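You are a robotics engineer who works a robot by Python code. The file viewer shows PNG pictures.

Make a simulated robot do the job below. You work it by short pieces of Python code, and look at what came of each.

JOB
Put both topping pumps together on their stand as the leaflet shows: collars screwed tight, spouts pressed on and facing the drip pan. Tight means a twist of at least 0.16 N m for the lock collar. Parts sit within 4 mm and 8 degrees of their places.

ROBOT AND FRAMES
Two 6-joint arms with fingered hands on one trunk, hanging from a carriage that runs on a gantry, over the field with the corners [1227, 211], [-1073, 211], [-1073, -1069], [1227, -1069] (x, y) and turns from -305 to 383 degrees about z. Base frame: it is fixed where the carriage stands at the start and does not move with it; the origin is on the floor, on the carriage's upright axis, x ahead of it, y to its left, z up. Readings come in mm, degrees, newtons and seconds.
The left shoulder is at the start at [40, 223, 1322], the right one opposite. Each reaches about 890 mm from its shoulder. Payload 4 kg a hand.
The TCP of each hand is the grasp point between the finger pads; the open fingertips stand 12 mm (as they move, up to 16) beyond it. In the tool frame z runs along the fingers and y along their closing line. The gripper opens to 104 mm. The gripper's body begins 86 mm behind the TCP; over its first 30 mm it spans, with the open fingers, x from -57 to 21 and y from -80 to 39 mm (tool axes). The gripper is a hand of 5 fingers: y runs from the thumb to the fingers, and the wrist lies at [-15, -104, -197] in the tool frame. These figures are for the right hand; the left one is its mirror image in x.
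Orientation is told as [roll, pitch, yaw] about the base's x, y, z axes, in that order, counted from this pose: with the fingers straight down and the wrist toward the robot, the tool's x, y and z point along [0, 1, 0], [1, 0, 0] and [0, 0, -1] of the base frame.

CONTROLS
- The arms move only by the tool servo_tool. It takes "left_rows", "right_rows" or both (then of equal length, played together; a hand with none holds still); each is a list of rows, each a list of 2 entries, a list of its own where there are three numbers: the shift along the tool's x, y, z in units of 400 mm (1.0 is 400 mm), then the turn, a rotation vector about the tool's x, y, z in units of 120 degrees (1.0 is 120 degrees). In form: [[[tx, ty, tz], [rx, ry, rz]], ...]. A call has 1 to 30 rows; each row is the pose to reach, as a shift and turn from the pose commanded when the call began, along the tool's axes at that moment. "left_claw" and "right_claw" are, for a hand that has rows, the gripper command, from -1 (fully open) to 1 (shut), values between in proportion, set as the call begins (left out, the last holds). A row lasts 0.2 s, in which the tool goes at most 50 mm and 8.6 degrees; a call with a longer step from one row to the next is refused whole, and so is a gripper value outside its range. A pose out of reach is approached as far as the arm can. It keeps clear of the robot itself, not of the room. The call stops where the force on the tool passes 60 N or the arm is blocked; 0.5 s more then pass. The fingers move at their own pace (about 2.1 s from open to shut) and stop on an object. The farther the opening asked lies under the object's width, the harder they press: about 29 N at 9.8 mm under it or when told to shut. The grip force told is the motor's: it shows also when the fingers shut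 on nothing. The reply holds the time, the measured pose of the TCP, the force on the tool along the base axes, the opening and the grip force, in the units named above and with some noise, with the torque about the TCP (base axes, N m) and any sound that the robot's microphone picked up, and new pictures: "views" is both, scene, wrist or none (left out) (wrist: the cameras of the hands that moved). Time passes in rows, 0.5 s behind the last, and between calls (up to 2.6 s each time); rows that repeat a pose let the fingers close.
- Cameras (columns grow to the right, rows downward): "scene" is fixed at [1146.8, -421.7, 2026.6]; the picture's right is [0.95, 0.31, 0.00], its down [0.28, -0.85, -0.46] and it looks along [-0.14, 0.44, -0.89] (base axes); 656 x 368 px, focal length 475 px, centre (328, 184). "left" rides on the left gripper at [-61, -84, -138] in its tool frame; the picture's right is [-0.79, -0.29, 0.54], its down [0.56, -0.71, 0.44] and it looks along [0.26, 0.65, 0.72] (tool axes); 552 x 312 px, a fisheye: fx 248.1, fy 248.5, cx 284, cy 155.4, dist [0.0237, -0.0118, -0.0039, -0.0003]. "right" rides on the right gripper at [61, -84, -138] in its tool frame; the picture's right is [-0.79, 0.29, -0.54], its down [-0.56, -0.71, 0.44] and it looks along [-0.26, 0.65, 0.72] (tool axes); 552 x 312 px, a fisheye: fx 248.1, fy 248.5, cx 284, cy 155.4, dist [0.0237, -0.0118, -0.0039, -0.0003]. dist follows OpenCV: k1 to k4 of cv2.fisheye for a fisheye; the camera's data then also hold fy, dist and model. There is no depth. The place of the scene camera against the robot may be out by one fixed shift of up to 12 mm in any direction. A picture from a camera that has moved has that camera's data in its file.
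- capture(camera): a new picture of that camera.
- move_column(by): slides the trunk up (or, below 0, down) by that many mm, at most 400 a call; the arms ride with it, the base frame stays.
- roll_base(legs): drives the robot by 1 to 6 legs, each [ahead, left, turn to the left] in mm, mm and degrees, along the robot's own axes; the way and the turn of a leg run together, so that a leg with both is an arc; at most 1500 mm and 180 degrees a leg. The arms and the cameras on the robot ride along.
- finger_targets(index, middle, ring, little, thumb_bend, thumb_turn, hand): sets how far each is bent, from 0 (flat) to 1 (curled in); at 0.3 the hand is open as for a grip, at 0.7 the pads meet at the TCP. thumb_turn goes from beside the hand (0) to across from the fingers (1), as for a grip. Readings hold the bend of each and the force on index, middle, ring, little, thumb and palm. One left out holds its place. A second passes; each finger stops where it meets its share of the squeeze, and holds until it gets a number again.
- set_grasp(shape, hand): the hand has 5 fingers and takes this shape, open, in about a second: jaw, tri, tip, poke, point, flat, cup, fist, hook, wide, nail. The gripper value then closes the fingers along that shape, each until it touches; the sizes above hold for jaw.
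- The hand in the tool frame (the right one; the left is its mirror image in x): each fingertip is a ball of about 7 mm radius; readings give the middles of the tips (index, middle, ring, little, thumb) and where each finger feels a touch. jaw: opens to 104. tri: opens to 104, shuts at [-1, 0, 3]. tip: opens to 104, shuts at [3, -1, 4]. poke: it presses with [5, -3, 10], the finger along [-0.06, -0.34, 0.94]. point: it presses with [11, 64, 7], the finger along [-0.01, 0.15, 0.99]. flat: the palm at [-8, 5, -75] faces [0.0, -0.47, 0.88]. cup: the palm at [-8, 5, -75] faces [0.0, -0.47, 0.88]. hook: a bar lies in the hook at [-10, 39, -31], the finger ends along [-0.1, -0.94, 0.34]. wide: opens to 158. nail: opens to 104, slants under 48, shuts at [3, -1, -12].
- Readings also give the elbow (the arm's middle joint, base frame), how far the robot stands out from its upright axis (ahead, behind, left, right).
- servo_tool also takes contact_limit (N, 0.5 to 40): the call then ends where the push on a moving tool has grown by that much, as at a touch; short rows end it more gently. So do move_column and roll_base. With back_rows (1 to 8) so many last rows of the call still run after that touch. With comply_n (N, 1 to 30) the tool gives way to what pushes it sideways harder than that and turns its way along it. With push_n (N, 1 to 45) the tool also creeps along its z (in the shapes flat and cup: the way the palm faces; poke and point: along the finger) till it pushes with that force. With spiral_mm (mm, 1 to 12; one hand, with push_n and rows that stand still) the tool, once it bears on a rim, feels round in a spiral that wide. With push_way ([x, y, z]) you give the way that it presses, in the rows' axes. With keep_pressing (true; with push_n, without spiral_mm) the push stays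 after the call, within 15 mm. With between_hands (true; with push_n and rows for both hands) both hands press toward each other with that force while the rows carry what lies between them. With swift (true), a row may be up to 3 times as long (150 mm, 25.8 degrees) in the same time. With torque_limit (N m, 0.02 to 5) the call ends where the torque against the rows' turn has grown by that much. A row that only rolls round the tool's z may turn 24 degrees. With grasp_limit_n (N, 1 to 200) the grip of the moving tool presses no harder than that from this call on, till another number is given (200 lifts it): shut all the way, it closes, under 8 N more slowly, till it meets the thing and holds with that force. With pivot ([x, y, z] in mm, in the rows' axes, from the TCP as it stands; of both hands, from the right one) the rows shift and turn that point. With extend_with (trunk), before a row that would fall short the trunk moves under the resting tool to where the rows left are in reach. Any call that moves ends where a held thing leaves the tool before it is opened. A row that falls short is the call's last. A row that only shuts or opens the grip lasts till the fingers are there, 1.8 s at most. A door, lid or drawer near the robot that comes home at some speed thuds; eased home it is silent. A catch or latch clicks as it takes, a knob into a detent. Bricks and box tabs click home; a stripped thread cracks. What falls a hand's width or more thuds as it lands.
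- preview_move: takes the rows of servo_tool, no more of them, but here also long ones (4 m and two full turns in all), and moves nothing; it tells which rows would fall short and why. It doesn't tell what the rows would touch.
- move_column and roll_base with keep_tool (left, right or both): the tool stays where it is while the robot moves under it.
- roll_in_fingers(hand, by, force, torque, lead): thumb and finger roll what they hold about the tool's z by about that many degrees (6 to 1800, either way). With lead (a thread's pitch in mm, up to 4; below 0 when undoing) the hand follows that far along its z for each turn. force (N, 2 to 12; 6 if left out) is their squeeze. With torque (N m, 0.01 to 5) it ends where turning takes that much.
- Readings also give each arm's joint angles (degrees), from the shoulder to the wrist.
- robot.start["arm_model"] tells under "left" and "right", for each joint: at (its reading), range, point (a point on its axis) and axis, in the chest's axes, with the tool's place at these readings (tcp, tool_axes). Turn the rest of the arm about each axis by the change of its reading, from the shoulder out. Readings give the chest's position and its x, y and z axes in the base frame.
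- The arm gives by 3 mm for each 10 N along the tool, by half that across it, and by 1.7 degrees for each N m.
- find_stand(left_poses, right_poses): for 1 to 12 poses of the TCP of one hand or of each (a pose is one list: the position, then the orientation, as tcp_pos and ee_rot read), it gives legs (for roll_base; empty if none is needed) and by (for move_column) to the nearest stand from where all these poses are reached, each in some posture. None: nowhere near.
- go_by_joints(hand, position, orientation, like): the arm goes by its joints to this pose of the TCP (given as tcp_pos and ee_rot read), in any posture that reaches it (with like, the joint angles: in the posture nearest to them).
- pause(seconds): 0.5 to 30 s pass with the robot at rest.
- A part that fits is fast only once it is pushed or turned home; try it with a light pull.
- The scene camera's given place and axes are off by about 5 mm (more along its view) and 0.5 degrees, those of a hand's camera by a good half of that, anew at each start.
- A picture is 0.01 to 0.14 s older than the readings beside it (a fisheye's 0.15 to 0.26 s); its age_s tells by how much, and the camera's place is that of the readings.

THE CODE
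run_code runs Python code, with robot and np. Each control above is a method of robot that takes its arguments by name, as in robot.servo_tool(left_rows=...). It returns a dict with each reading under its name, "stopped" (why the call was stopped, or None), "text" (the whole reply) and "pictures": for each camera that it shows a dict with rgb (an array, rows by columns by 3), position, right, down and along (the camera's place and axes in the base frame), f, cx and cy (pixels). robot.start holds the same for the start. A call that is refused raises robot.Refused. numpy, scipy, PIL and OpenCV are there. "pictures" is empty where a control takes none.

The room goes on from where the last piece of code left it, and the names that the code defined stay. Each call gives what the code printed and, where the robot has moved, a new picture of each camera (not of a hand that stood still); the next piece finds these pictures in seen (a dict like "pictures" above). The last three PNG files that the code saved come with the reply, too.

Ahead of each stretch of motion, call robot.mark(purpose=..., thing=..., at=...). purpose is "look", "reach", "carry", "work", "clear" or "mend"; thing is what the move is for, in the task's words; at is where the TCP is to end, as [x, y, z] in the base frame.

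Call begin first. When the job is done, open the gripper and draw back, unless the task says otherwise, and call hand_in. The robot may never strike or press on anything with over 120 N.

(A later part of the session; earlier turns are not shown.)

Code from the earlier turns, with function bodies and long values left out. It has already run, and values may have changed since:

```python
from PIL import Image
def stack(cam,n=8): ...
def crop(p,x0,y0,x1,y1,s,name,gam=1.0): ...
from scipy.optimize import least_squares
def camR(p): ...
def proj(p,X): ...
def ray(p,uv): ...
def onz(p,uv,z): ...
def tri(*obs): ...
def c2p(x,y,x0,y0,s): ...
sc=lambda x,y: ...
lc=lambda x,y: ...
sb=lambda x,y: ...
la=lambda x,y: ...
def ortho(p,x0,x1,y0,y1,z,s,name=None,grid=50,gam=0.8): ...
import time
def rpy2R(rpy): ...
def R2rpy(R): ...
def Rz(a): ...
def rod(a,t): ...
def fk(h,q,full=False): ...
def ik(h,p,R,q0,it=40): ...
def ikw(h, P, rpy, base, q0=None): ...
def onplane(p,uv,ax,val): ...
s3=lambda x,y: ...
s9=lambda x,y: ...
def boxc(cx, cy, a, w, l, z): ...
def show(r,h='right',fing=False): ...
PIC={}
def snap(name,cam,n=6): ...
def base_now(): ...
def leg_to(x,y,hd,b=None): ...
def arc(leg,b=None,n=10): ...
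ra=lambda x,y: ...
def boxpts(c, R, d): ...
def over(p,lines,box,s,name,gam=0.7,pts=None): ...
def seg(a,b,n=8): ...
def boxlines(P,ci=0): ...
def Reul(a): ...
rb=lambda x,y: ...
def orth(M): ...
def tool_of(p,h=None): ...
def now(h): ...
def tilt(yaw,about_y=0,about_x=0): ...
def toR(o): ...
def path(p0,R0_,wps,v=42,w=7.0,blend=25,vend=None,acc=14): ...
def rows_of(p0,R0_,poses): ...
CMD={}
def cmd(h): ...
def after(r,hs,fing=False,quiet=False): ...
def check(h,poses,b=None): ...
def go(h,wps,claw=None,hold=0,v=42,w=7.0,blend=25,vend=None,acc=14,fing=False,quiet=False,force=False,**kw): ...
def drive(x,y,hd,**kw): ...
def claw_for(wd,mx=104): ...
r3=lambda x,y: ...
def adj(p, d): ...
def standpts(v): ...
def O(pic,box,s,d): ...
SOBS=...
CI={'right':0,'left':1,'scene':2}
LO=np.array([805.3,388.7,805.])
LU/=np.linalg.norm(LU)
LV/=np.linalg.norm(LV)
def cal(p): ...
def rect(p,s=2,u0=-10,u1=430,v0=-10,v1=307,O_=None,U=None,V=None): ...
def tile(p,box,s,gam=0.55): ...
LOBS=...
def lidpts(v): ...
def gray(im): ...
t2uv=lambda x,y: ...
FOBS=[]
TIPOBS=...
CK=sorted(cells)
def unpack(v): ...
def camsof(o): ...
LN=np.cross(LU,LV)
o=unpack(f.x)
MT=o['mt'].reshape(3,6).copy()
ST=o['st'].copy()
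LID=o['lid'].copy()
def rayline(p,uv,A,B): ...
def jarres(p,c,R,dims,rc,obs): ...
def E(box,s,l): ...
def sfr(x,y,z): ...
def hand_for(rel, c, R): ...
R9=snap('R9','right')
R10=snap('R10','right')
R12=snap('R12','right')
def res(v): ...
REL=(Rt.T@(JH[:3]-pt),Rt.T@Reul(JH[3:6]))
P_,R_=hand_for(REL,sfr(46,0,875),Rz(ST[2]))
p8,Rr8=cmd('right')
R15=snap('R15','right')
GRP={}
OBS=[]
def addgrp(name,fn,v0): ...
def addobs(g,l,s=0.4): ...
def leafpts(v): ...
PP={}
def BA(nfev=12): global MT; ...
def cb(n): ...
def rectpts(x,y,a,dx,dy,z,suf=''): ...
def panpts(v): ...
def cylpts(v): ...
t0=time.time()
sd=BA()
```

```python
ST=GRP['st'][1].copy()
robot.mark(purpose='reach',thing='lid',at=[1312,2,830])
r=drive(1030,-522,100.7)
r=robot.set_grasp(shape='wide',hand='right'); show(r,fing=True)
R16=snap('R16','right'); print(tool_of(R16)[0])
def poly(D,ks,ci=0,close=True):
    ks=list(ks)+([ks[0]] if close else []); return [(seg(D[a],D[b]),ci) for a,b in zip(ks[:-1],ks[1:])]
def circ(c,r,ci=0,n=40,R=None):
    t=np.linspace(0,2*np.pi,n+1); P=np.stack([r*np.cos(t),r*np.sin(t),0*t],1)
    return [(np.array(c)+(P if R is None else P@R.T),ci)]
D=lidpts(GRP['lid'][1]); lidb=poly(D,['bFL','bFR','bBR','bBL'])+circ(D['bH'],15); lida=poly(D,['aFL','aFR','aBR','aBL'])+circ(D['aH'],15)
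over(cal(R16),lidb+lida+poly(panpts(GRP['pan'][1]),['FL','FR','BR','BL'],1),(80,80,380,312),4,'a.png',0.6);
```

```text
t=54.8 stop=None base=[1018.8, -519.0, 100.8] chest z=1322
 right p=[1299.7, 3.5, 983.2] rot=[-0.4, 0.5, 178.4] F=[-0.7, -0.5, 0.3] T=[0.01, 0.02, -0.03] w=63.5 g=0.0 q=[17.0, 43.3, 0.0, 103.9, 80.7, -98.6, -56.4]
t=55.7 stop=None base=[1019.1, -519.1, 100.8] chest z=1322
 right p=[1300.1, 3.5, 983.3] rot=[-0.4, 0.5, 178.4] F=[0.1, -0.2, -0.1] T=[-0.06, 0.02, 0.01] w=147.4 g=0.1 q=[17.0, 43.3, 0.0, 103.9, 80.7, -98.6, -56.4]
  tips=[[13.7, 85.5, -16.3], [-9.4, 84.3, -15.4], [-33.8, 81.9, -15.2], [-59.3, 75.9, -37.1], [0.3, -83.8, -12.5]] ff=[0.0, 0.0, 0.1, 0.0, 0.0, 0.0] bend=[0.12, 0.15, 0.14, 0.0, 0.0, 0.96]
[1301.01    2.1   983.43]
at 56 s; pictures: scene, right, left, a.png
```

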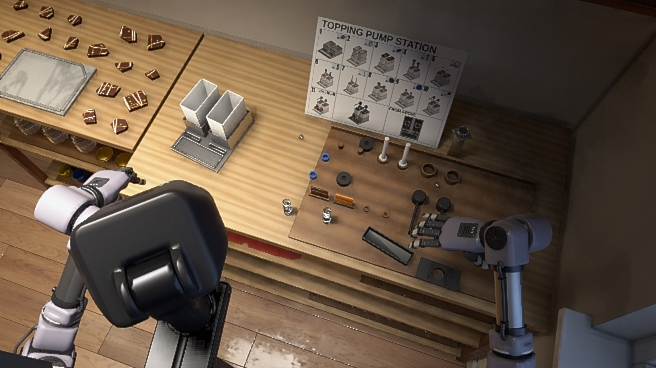

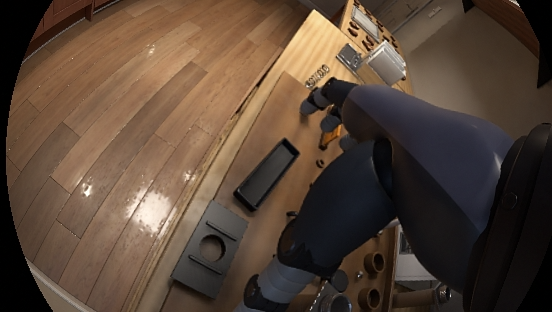

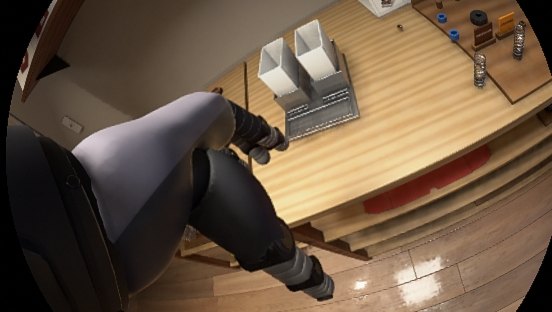

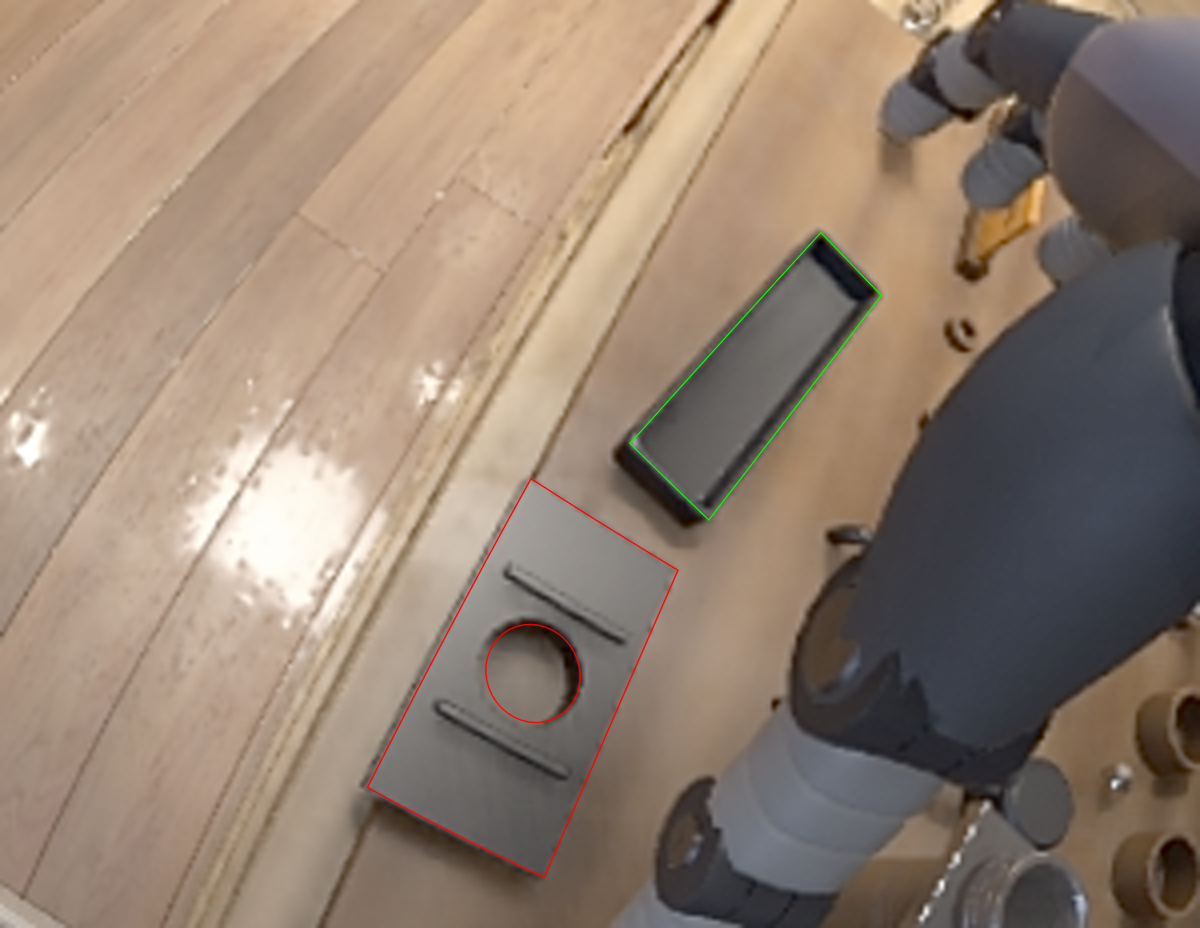

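```python
L16=snap('L16','left'); S16=snap('S16','scene')
G=np.array([1312.6,2,829.])
r=go('right',[(G+[0,0,80],178.1),(G+[0,0,20],178.1)],claw=claw_for(118,158),fing=True)
R17=snap('R17','right'); p,R=tool_of(R17); tips=np.array(r['right_fingertips'])@R.T+p; print(tips)
over(cal(R17),lidb+poly(panpts(GRP['pan'][1]),['FL','FR','BR','BL'],1),(140,60,440,312),4,'a.png',0.6,pts=tips);
```

```text
t=57.7 stop=None base=[1019.1, -519.1, 100.8] chest z=1322
 right p=[1312.4, 2.5, 849.5] rot=[-0.1, 0.0, 178.1] F=[-0.6, 0.1, -0.9] T=[0.0, -0.02, -0.04] w=117.7 g=0.1 q=[13.3, 33.7, 0.0, 86.9, 69.5, -91.9, -74.6]
  tips=[[11.8, 65.7, -0.4], [-9.7, 66.1, 0.3], [-30.9, 66.3, -3.7], [-56.0, 61.2, -23.2], [0.3, -66.1, -1.7]] ff=[0.0, 0.0, 0.0, 0.0, 0.0, 0.0] bend=[0.27, 0.26, 0.26, 0.22, 0.08, 0.97]
  >> right joints allow a turn about the tool's z of: [200.0, -30.0]
  now right [1312.35    2.6   849.39] [  0.02  -0.07 177.97] cmd [1312.6    2.   849. ]
[[1246.27   -6.86  849.87]
 [1246.63   14.64  849.17]
 [1247.19   35.83  853.16]
 [1253.2    60.74  872.65]
 [1378.4    -0.04  851.  ]]
at 58 s; pictures: scene, right, a.png
```

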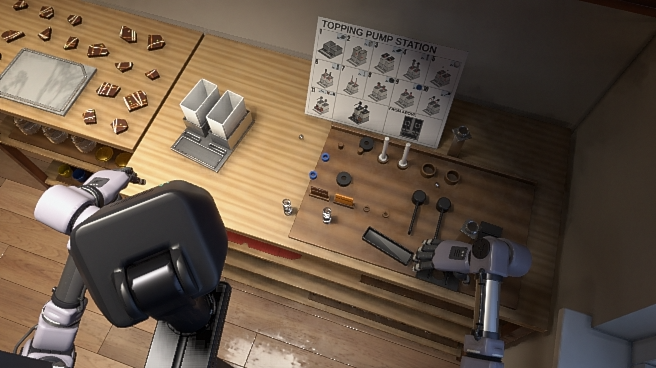

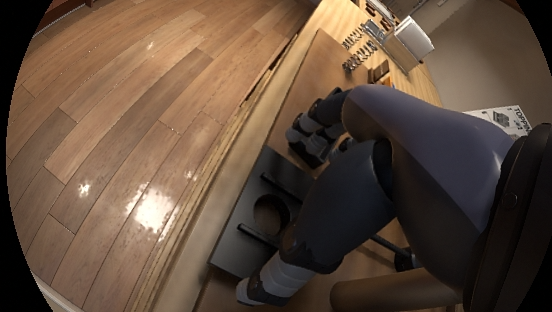

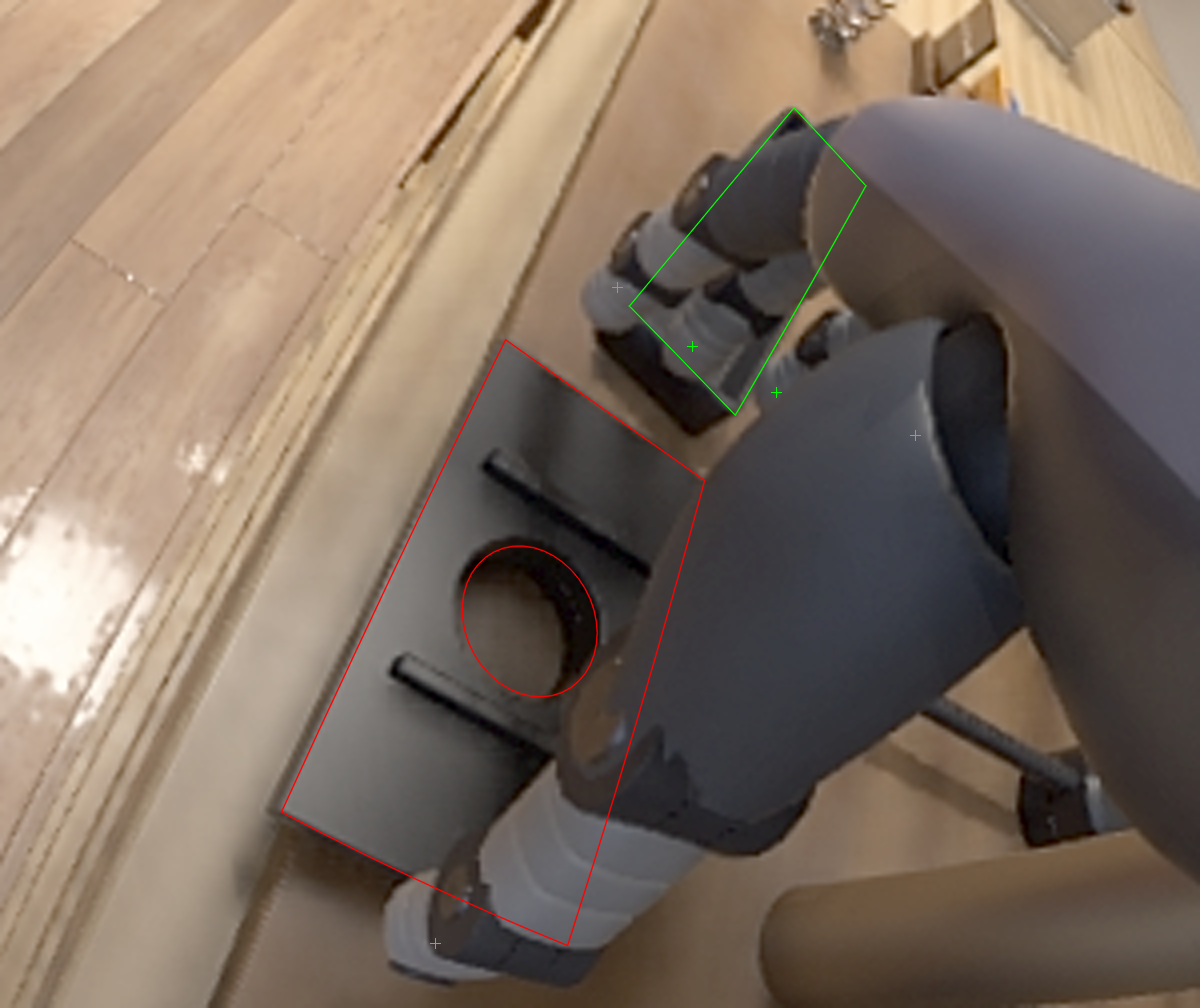

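```python
G=np.array([1312.8,1.5,827.6])
r=go('right',[(G,178.1)],v=5,acc=5,vend=3,contact_limit=3)
if not r['stopped']:
    r=go('right',[],hold=2,claw=claw_for(90,158),grasp_limit_n=12,fing=True)
R18=snap('R18','right')
over(cal(R18),lidb,(140,60,440,312),4,'a.png',0.6);
```

```text
t=59.0 stop=None base=[1019.1, -519.1, 100.8] chest z=1322
 right p=[1313.8, 1.9, 827.9] rot=[0.0, 0.0, 178.1] F=[-1.1, 0.0, 0.5] T=[0.0, -0.01, -0.01] w=117.7 g=0.2 q=[13.4, 31.9, 0.0, 83.5, 67.7, -90.6, -77.7]
  >> right joints allow a turn about the tool's z of: [210.0, -40.0]
  now right [1311.68    1.28  828.17] [ -0.01  -0.11 178.04] cmd [1312.8    1.5  827.6]
t=60.4 stop=None base=[1019.1, -519.1, 100.8] chest z=1322
 right p=[1312.3, 2.0, 828.2] rot=[0.0, 0.1, 177.8] F=[0.6, -0.2, 2.8] T=[-0.02, -0.08, -0.01] w=105.9 g=11.8 q=[13.4, 31.9, 0.0, 83.7, 67.5, -90.6, -77.5]
  tips=[[10.6, 60.0, 2.2], [-9.5, 60.0, 2.4], [-31.1, 60.3, -1.1], [-54.1, 49.9, -16.9], [-0.2, -61.5, 0.2]] ff=[6.1, 3.1, 1.5, 0.1, 11.7, 0.0] bend=[0.29, 0.3, 0.3, 0.35, 0.34, 0.98]
  >> left_mean force: [0.08, -0.1, -0.07] | right_mean force: [0.18, -0.24, 0.98] | right_touch: [[11.1, 55.2, 1.6], [-10.4, 54.7, 3.2], [-30.7, 55.1, 1.2], -, [-0.4, -54.8, 1.8]] | right joints allow a turn about the tool's z of: [210.0, -40.0]
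  now right [1312.24    0.51  829.18] [ -0.09   0.15 177.92] cmd [1312.8    1.5  827.6]
at 60 s; pictures: scene, right, a.png
```

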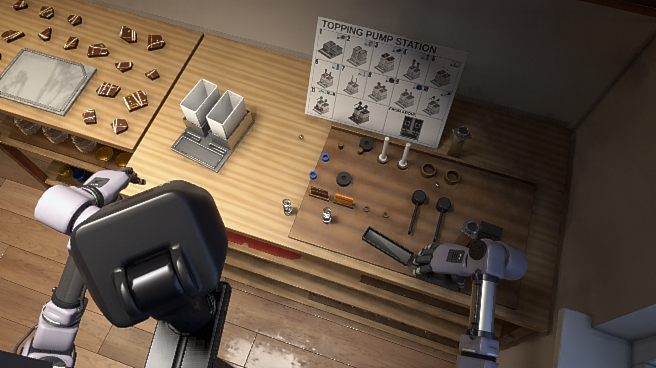

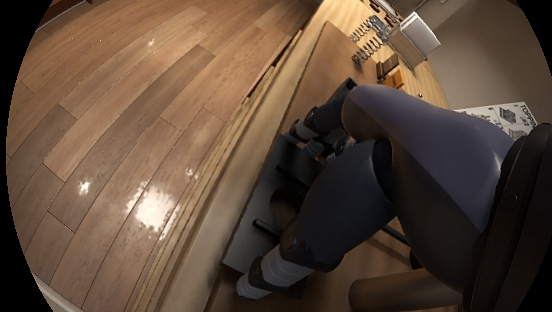

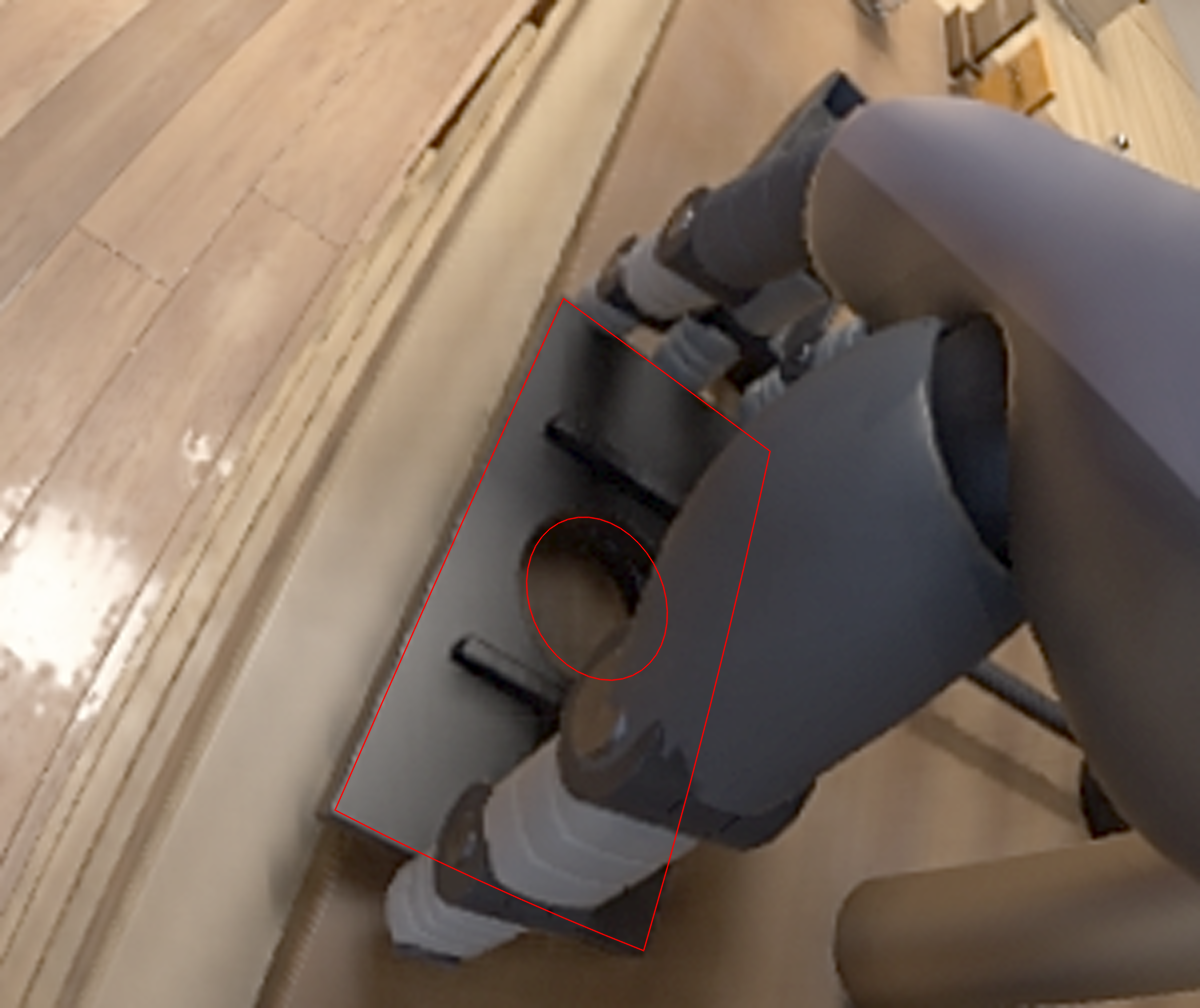

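```python
robot.mark(purpose='carry',thing='lid',at=[524,267,937])
r=go('right',[(G+[0,0,30],178.1),(G+[-20,5,140],135),([1231,99,985],91)],w=8,fing=True)
R19=snap('R19','right')
if r['right_finger forces'][4]>5 and not r['stopped']:
    r=drive(200,-300,90)
    R20=snap('R20','right'); print(tool_of(R20)[0],R2rpy(tool_of(R20)[1]))
    crop(R20,170,100,390,312,5,'a.png',0.7)
```

```text
t=63.8 stop=None base=[1019.1, -519.1, 100.8] chest z=1322
 right p=[1230.9, 100.3, 985.4] rot=[0.0, 0.2, 91.2] F=[0.7, -0.3, -1.7] T=[-0.02, 0.0, 0.05] w=105.6 g=11.9 q=[22.5, 6.8, 0.0, 103.8, 0.7, -89.9, 9.6]
  tips=[[10.6, 60.0, 2.2], [-9.5, 60.0, 2.4], [-31.1, 60.0, -0.5], [-54.1, 49.9, -16.9], [0.2, -60.5, 1.6]] ff=[5.6, 3.2, 1.4, 0.1, 9.8, 0.0] bend=[0.3, 0.3, 0.3, 0.35, 0.33, 0.97]
  >> right_touch: [[11.4, 55.4, 1.7], [-9.3, 54.8, 3.2], [-30.6, 56.0, 1.8], -, [0.0, -54.7, 2.4]] | right joints allow a turn about the tool's z of: [90.0, -100.0]
  now right [1230.15  100.06  985.21] [ 0.14  0.1  91.24] cmd [1231.   99.  985.]
t=69.0 stop=None base=[192.8, -305.9, 90.5] chest z=1323
 right p=[513.5, 266.4, 985.2] rot=[0.0, 0.0, 80.8] F=[1.0, 0.0, -1.2] T=[0.0, 0.05, 0.0] w=98.5 g=11.5 q=[22.5, 6.7, 0.0, 103.9, 0.7, -89.9, 9.4]
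  >> right_touch: [[10.6, 54.2, 3.9], [-10.1, 54.0, 4.1], [-31.3, 53.3, 2.9], -, [0.1, -56.6, 3.6]]
[512.08 266.69 984.59] [ 0.1  -0.   80.81]
at 69 s; pictures: scene, right, left, a.png
```

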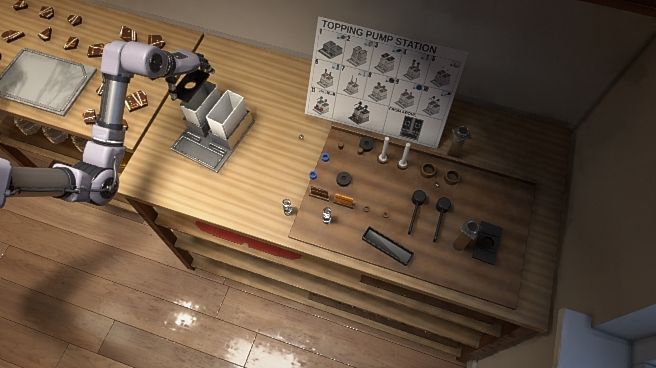

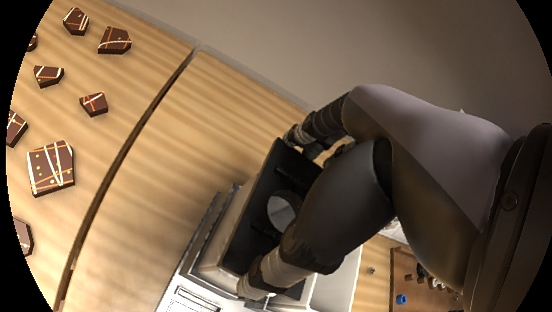

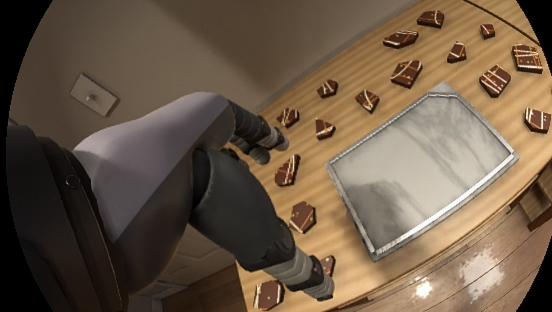

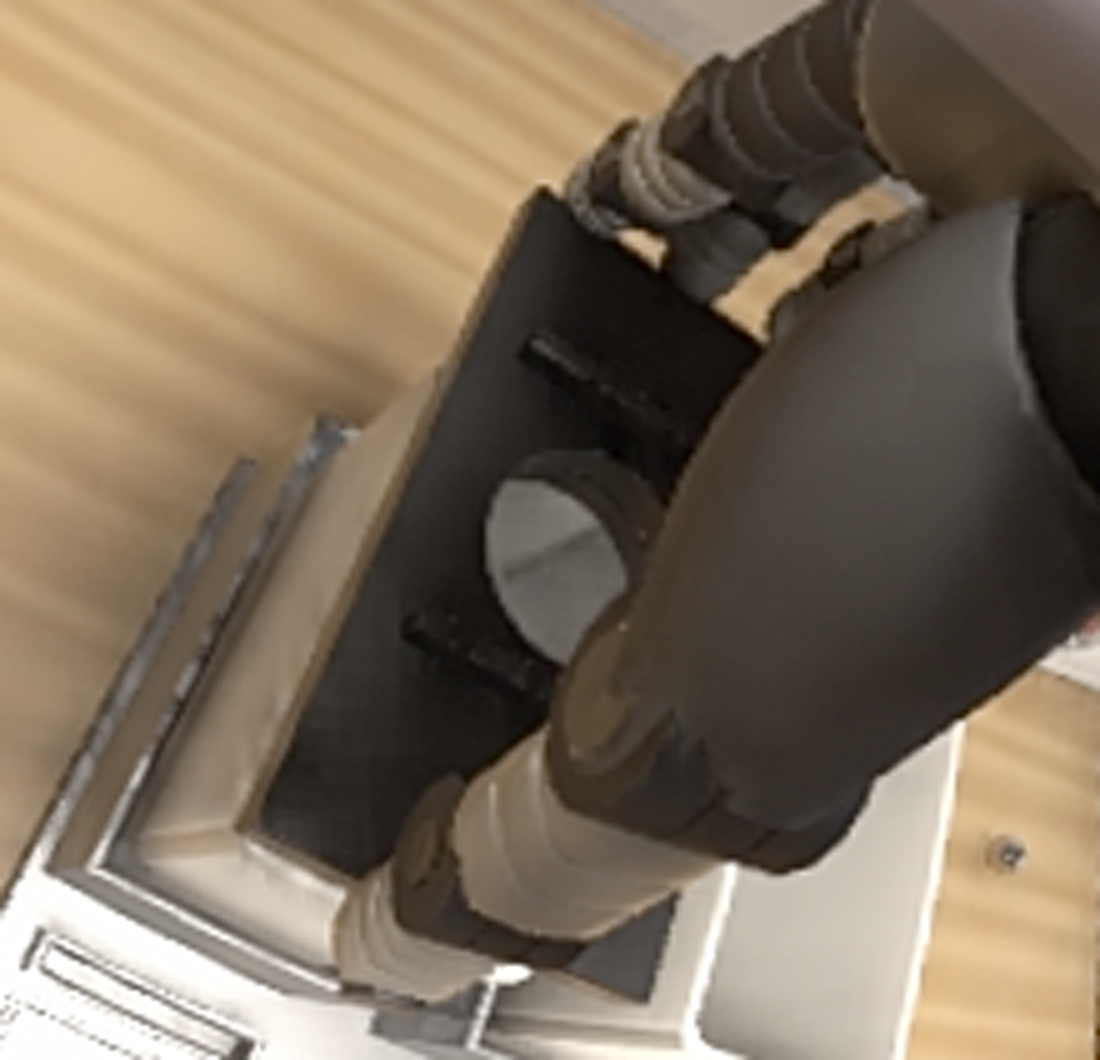

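```python
def rrect(x,y,a,w,l,z,rc,ci=0):
    P=[]
    for k,(sx,sy) in enumerate(((1,1),(-1,1),(-1,-1),(1,-1))):
        for t in np.linspace(0,90,5)+90*k: P.append([sx*(w/2-rc)+rc*np.cos(np.radians(t)),sy*(l/2-rc)+rc*np.sin(np.radians(t)),0])
    P.append(P[0]); P=np.array(P); P=np.vstack([np.linspace(a_,b_,4) for a_,b_ in zip(P[:-1],P[1:])])
    return [(P@Rz(a).T+[x,y,z],ci)]
JA=sfr(-46,0,933.4); JB=sfr(46,0,933.4)
rims=rrect(*JA[:2],ST[2],58,110,JA[2],6)+rrect(*JB[:2],ST[2],58,110,JB[2],6)
D=standpts(ST); wl=[(seg(D[n+a],D[n+b]),1) for n in 'AB' for a,b in (('FL','FR'),('FR','BR'),('BR','BL'),('BL','FL'))]
a=over(cal(R9),rims+wl,(150,155,300,290),6,None,0.8); b=over(cal(R15),rims+wl,(185,115,335,250),6,None,0.8)
Image.fromarray(np.hstack([a,b])).save('a.png')
over(cal(L16),rims+wl,(245,10,365,125),8,'b.png',0.9)
pt,Rt=tool_of(R20); C=cal(R20); r20=lambda x,y:c2p(x,y,170,100,5)
touch=np.array([[10.6,54.2,3.9],[-10.1,54,4.1],[-31.3,53.3,2.9],[0.1,-56.6,3.6]])
def lidfit(C,pt,Rt,obs,touch):
    def res(v):
        R=Reul(v[3:6]); P={k:v[:3]+R@[sx*28.8,sy*54.8,0] for k,sx,sy in (('FL',-1,-1),('FR',1,-1),('BR',1,1),('BL',-1,1))}
        t=(touch@Rt.T+pt-v[:3])@R
        out=[proj(C,P[k])[0]-uv for k,uv in obs if k in P]+[[rayline(C,uv,P[k[:2]],P[k[2:]])*1.5] for k,uv in obs if len(k)==4]
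        return np.r_[np.concatenate(out)/0.5,(np.abs(t[:,1])-55)/1.0,(t[:,2]+1)/1.5]
    f=least_squares(res,[*pt,0,0,-10]); print(f.x,f.fun); return f.x
LH=lidfit(C,pt,Rt,[('BL',r20(543,186)),('FL',r20(256,830)),('FR',r20(648,990)),('BLBR',r20(755,343)),('FRBR',r20(680,900))],touch)
R=Reul(LH[3:6]); P=[LH[:3]+R@[sx*28.8,sy*54.8,0] for sx,sy in((-1,-1),(1,-1),(1,1),(-1,1))]
over(C,rims+wl+poly(dict(enumerate(P)),range(4),2)+circ(LH[:3],15.7,2,R=R),(170,100,390,312),5,'c.png');
print(Rt.T@(LH[:3]-pt),R2rpy(Rt))
```

```text
[519.73 264.66 981.11  -0.47  -0.48  -8.71] [-1.18 -0.05  1.18 -1.14  0.42  3.59 -1.63 -1.46  0.14 -0.23 -1.12  0.74  0.8   0.52  1.18  0.33]
[-7.88 -0.78  3.46] [ 0.1  -0.   80.81]
at 69 s; pictures: a.png, b.png, c.png
```

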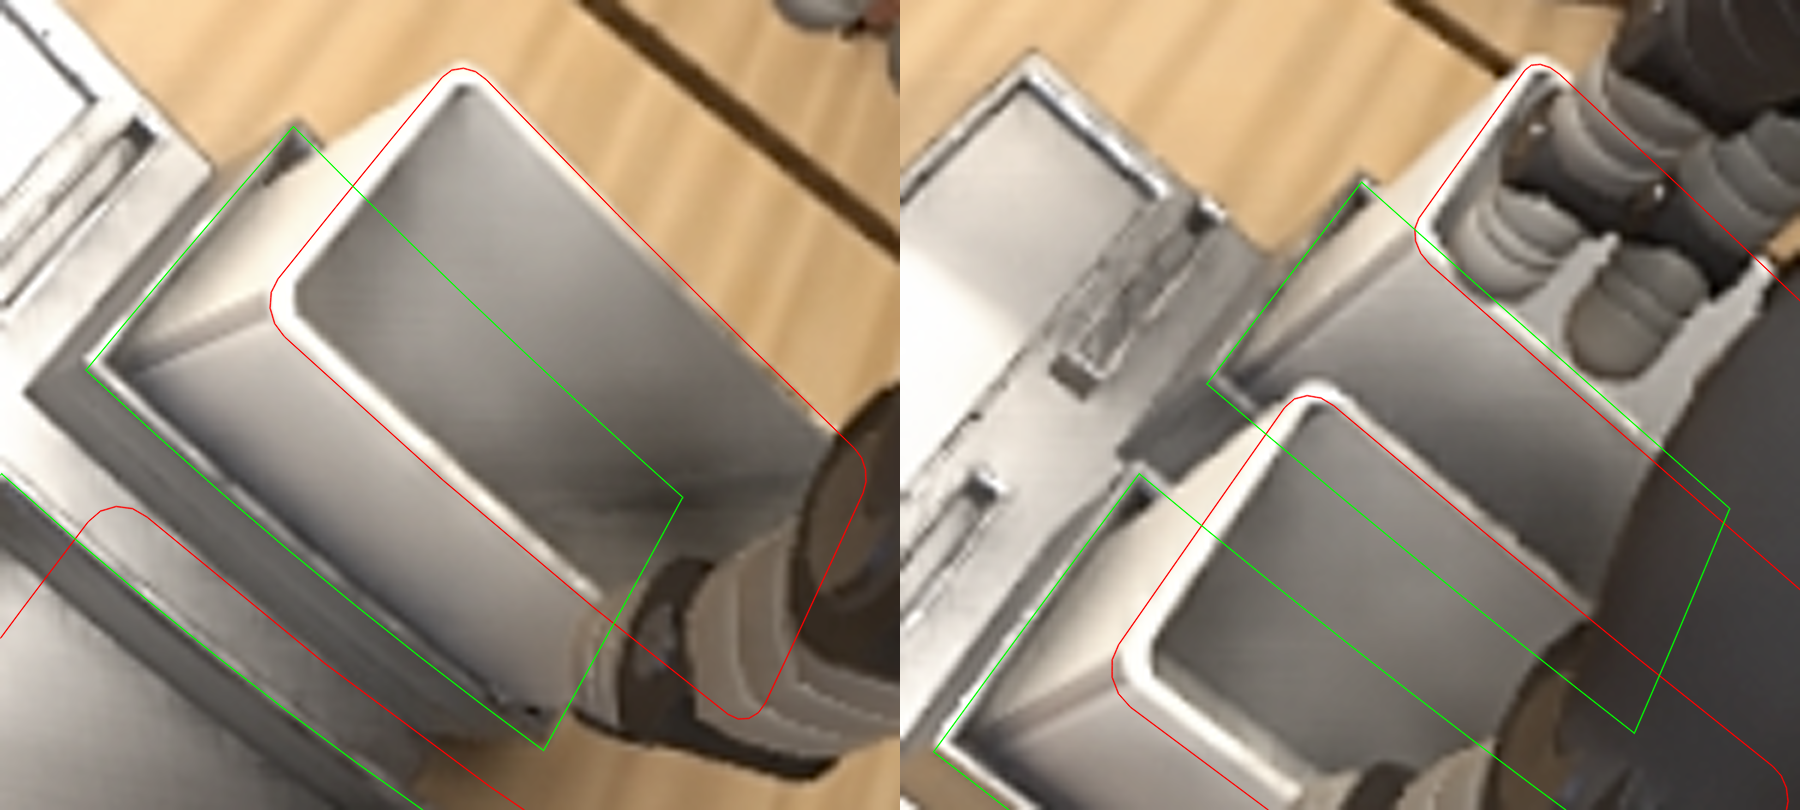

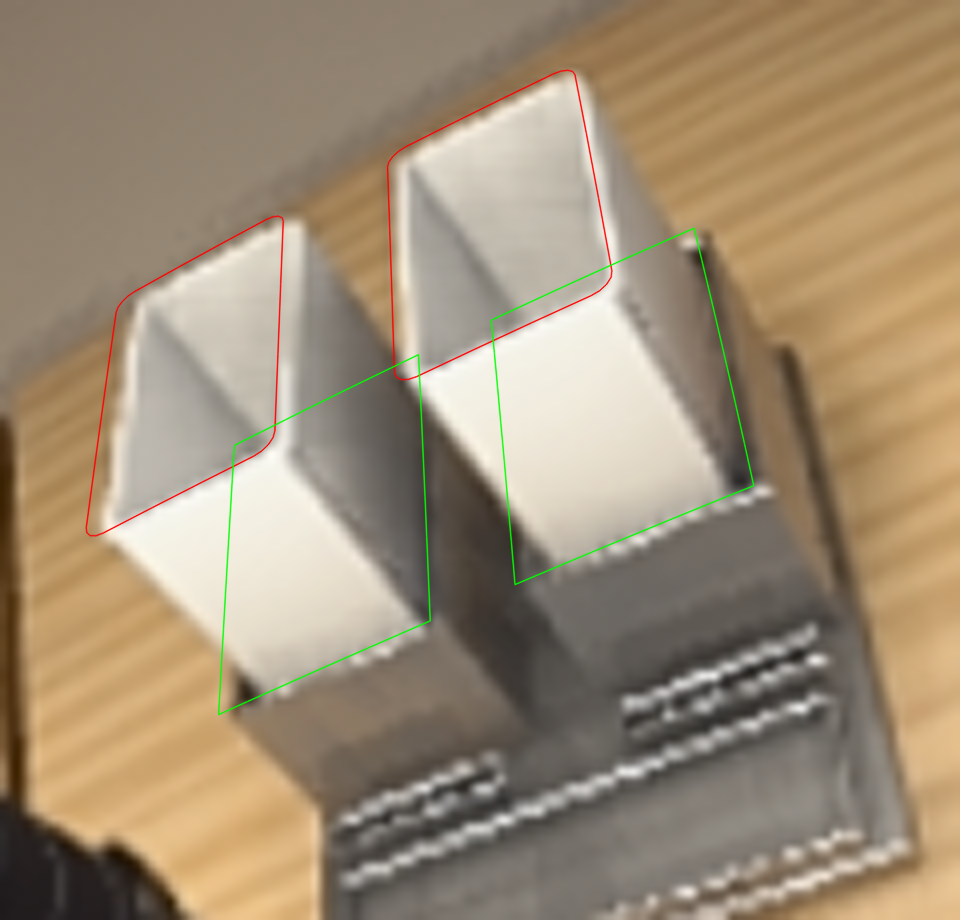

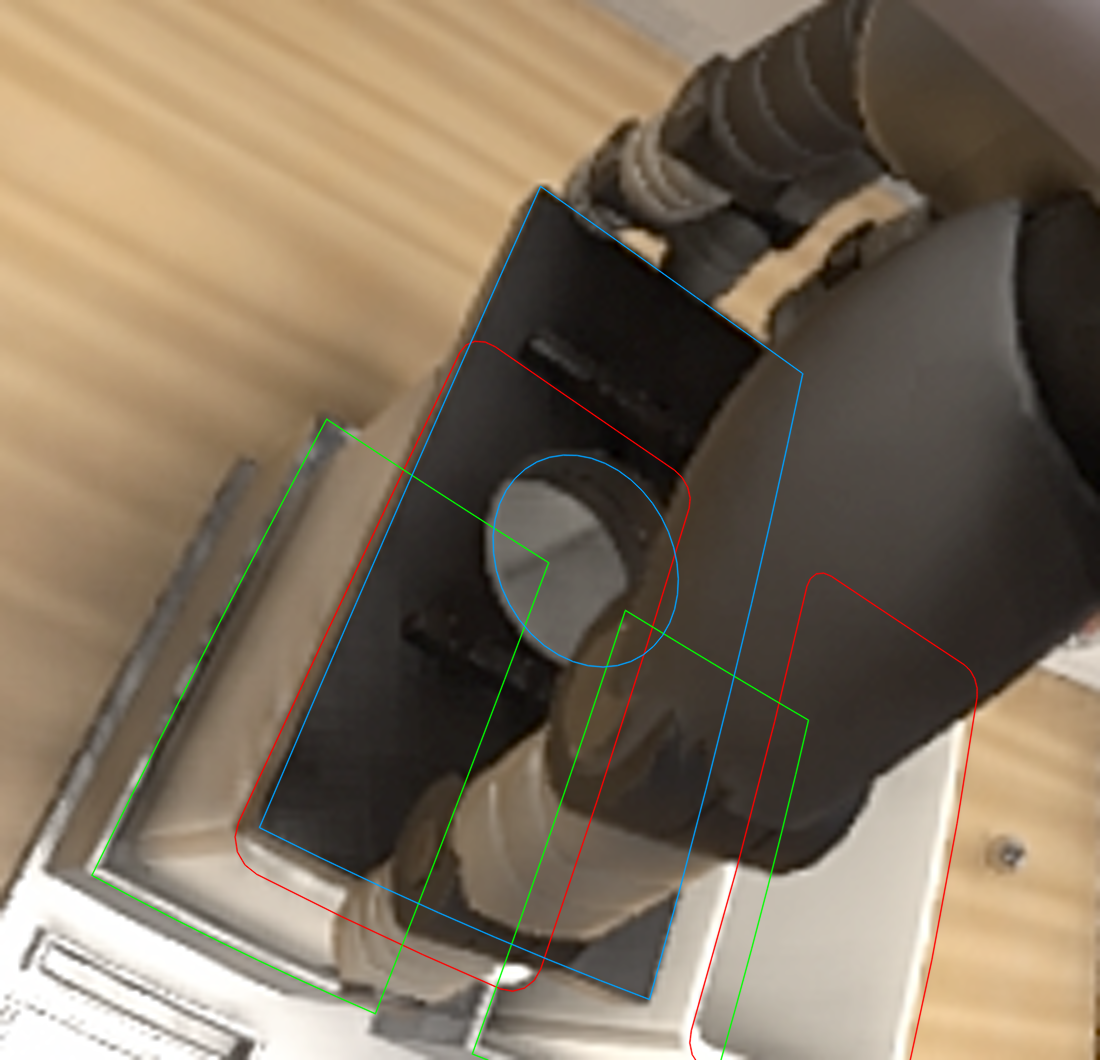

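```python
REL=(np.array([-7.4,-1.0,3.2]),Rt.T@Reul([0,0,-8.9])); CMD['right']=(pt,Rt)
P_,R_=hand_for(REL,JA+[0.2,0.2,3],Rz(ST[2])); print(P_,R2rpy(R_))
robot.mark(purpose='carry',thing='lid',at=P_.tolist())
r=go('right',[(P_+[0,0,24],R_),(P_+[0,0,15],R_)],v=20,blend=6)
R21=snap('R21','right')
r=go('right',[(P_+[0,0,-5],R_)],v=4,acc=4,vend=3,contact_limit=4,fing=True)
R22=snap('R22','right')
p7,Rr7=tool_of(R21); c=p7+Rr7@REL[0]; R=Rr7@REL[1]; P=[c+R@[sx*28.8,sy*54.8,0] for sx,sy in((-1,-1),(1,-1),(1,1),(-1,1))]
a=over(cal(R21),rims+wl+poly(dict(enumerate(P)),range(4),2),(170,120,340,312),5,None); b=tile(R22,(170,120,340,312),5,0.7)
Image.fromarray(np.hstack([a,b])).save('a.png')
```

```text
[524.84 268.18 939.61] [ 0.1  -0.   79.85]
t=70.4 stop=stopped in row 3 (right hand): the held thing left the tool; the commanded pose is now the measured one base=[192.8, -305.8, 90.5] chest z=1323
 right p=[524.5, 269.8, 958.9] rot=[0.0, 0.4, 79.8] F=[0.0, -0.2, 3.9] T=[-0.14, 0.01, -0.04] w=91.5 g=12.0 q=[20.8, 8.4, 0.0, 100.8, 1.8, -85.5, 10.7]
  >> right_touch: [-, -, -, -, [3.7, -42.0, 13.1]] | right joints allow a turn about the tool's z of: [100.0, -100.0] | stopped in row 3 (right hand): the held thing left the tool; the commanded pose is now the measured one
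  now right [524.53 267.76 960.59] [ 0.14  0.31 79.89] cmd None
t=71.7 stop=stopped in row 4 (right hand): the force on the tool changed by as much as was asked; the commanded pose now lies on the row's line, as far along as the tool got base=[192.8, -305.9, 90.5] chest z=1323
 right p=[524.1, 268.9, 953.5] rot=[0.0, 0.5, 79.8] F=[-0.8, -1.9, 6.2] T=[-0.33, 0.07, -0.01] w=90.2 g=0.1 q=[20.5, 8.2, 0.0, 100.1, 1.6, -84.6, 10.7]
  tips=[[10.1, 51.3, 4.4], [-9.5, 52.3, 3.9], [-29.5, 51.2, 1.1], [-54.0, 49.9, -15.1], [-0.4, -56.9, 2.1]] ff=[0.1, 0.0, 0.0, 0.0, 5.8, 0.0] bend=[0.35, 0.35, 0.35, 0.35, 0.36, 0.98]
  >> right_touch: [-, -, -, -, [-0.3, -57.0, 6.5]] | right joints allow a turn about the tool's z of: [100.0, -110.0] | stopped in row 4 (right hand): the force on the tool changed by as much as was asked; the commanded pose now lies on the row's line, as far along as the tool got
  now right [525.42 268.07 952.5 ] [ 0.09  0.42 79.72] cmd None
at 72 s; pictures: scene, right, a.png
```

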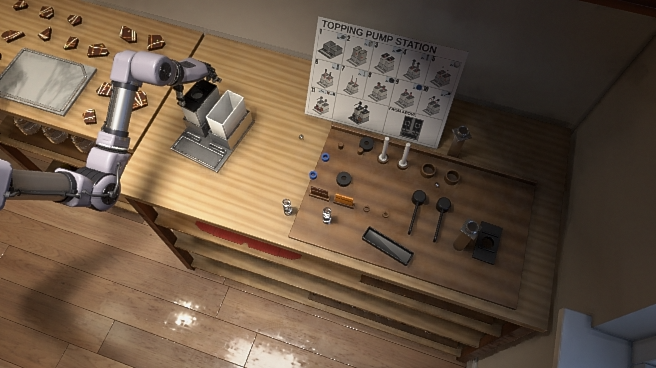

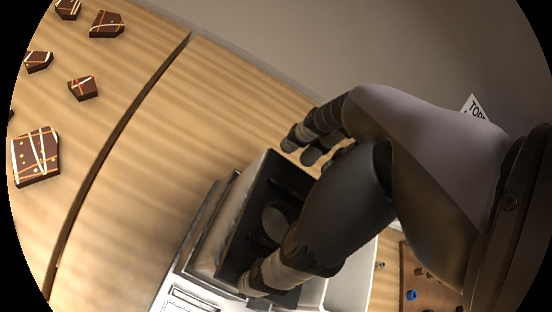

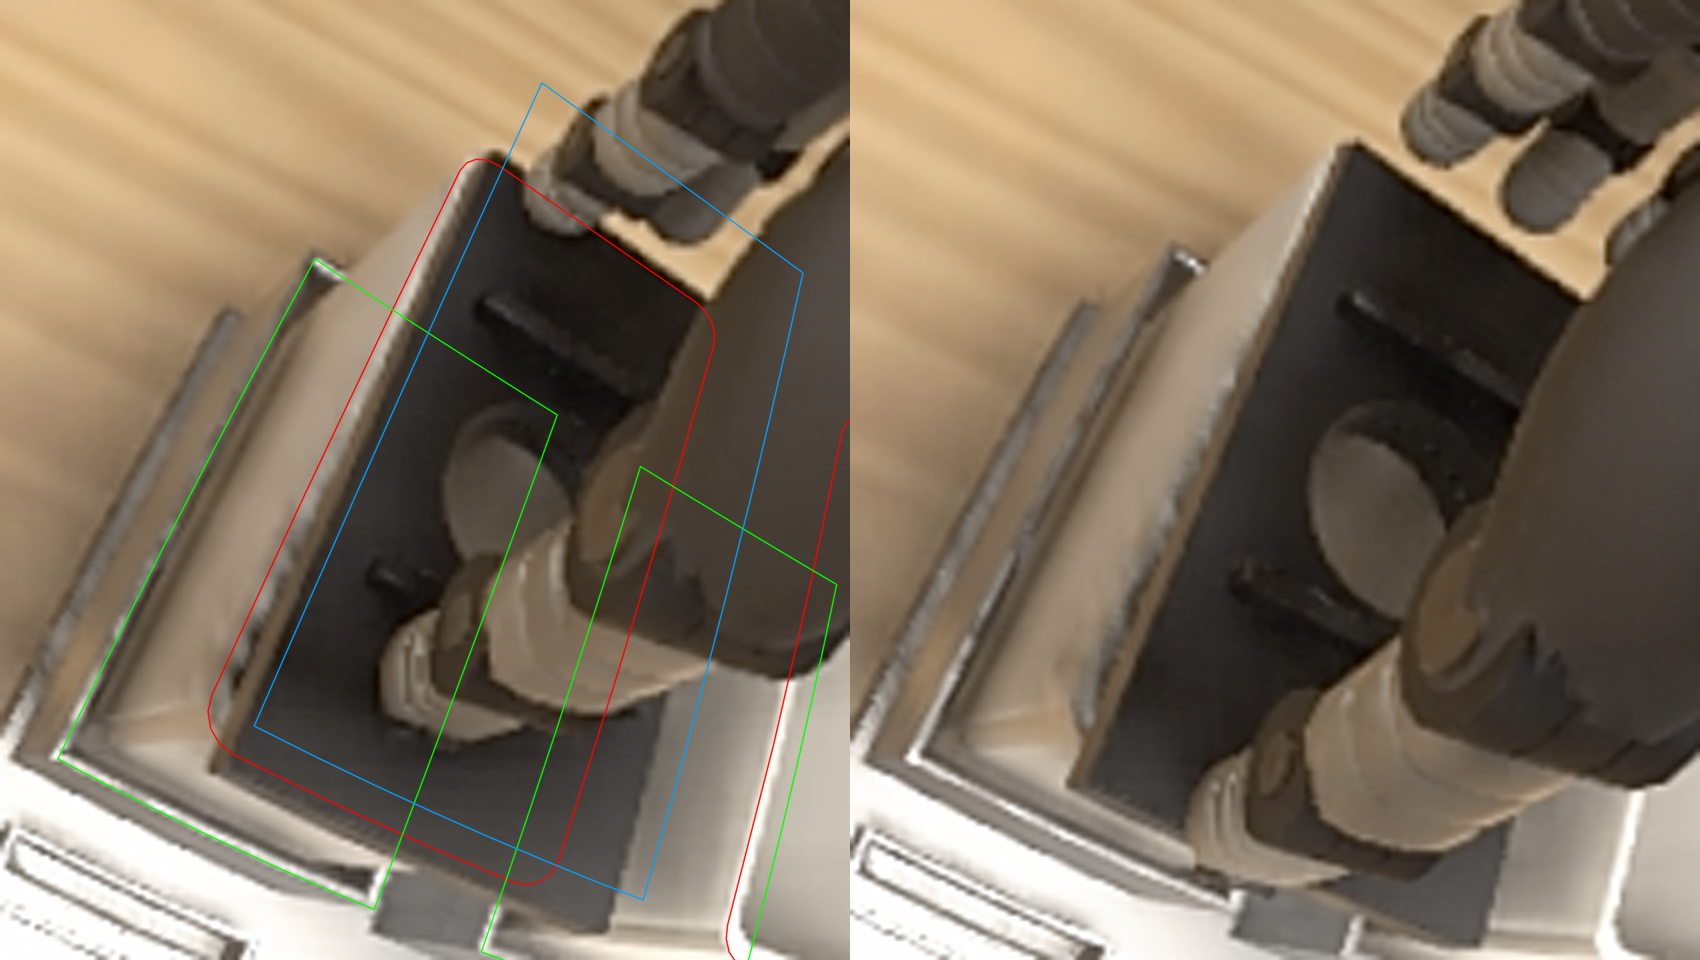

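```python
S22=snap('S22','scene')
q22=lambda x,y:c2p(x-850,y,170,120,5)
C=cal(R22)
obs=[('BL',q22(1353,141)),('FL',q22(1086,783)),('FR',q22(1480,945)),('BLBR',q22(1580,296)),('FRBR',q22(1500,815)),('BLFL',q22(1215,460))]
def res(v):
    R=Reul(v[3:6]); P={k:v[:3]+R@[sx*28.8,sy*54.8,0] for k,sx,sy in (('FL',-1,-1),('FR',1,-1),('BR',1,1),('BL',-1,1))}
    out=[proj(C,P[k])[0]-uv for k,uv in obs if k in P]+[[rayline(C,uv,P[k[:2]],P[k[2:]])*1.5] for k,uv in obs if len(k)==4]
    return np.r_[np.concatenate(out)/0.5,((P['BL'][2]+P['BR'][2])/2-936)/1.5]
f=least_squares(res,[530,255,940,-5,0,-10]); print(f.x,f.fun); LH=f.x
print('in stand axes, from jar centre',Rz(-ST[2])@(LH[:3]-JA))
R=Reul(LH[3:6]); P=[LH[:3]+R@[sx*28.8,sy*54.8,0] for sx,sy in((-1,-1),(1,-1),(1,1),(-1,1))]; print(np.array(P))
L_=poly(dict(enumerate(P)),range(4),2)+circ(LH[:3],15.7,2,R=R)
over(C,rims+wl+L_,(170,120,340,312),5,'a.png'); over(cal(S22),L_+rims,(160,55,260,150),9,'b.png',0.6)
p,Rr=tool_of(R22); print(np.array(r['right_fingertips'])@Rr.T+p)
```

```text
[532.77 259.46 942.31  -3.38  -0.28  -9.31] [-0.83 -0.05 -0.1  -0.16 -2.14 -1.13  0.65  2.51 -0.68  2.05]
in stand axes, from jar centre [ 2.09 -5.96  8.91]
[[495.49 210.14 945.4 ]
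 [552.33 200.82 945.69]
 [570.06 308.78 939.22]
 [513.22 318.11 938.94]]
[[524.62 320.32 947.74]
 [544.08 317.81 948.2 ]
 [563.57 313.18 950.98]
 [587.49 307.64 967.15]
 [515.65 212.   950.81]]
at 72 s; pictures: a.png, b.png
```

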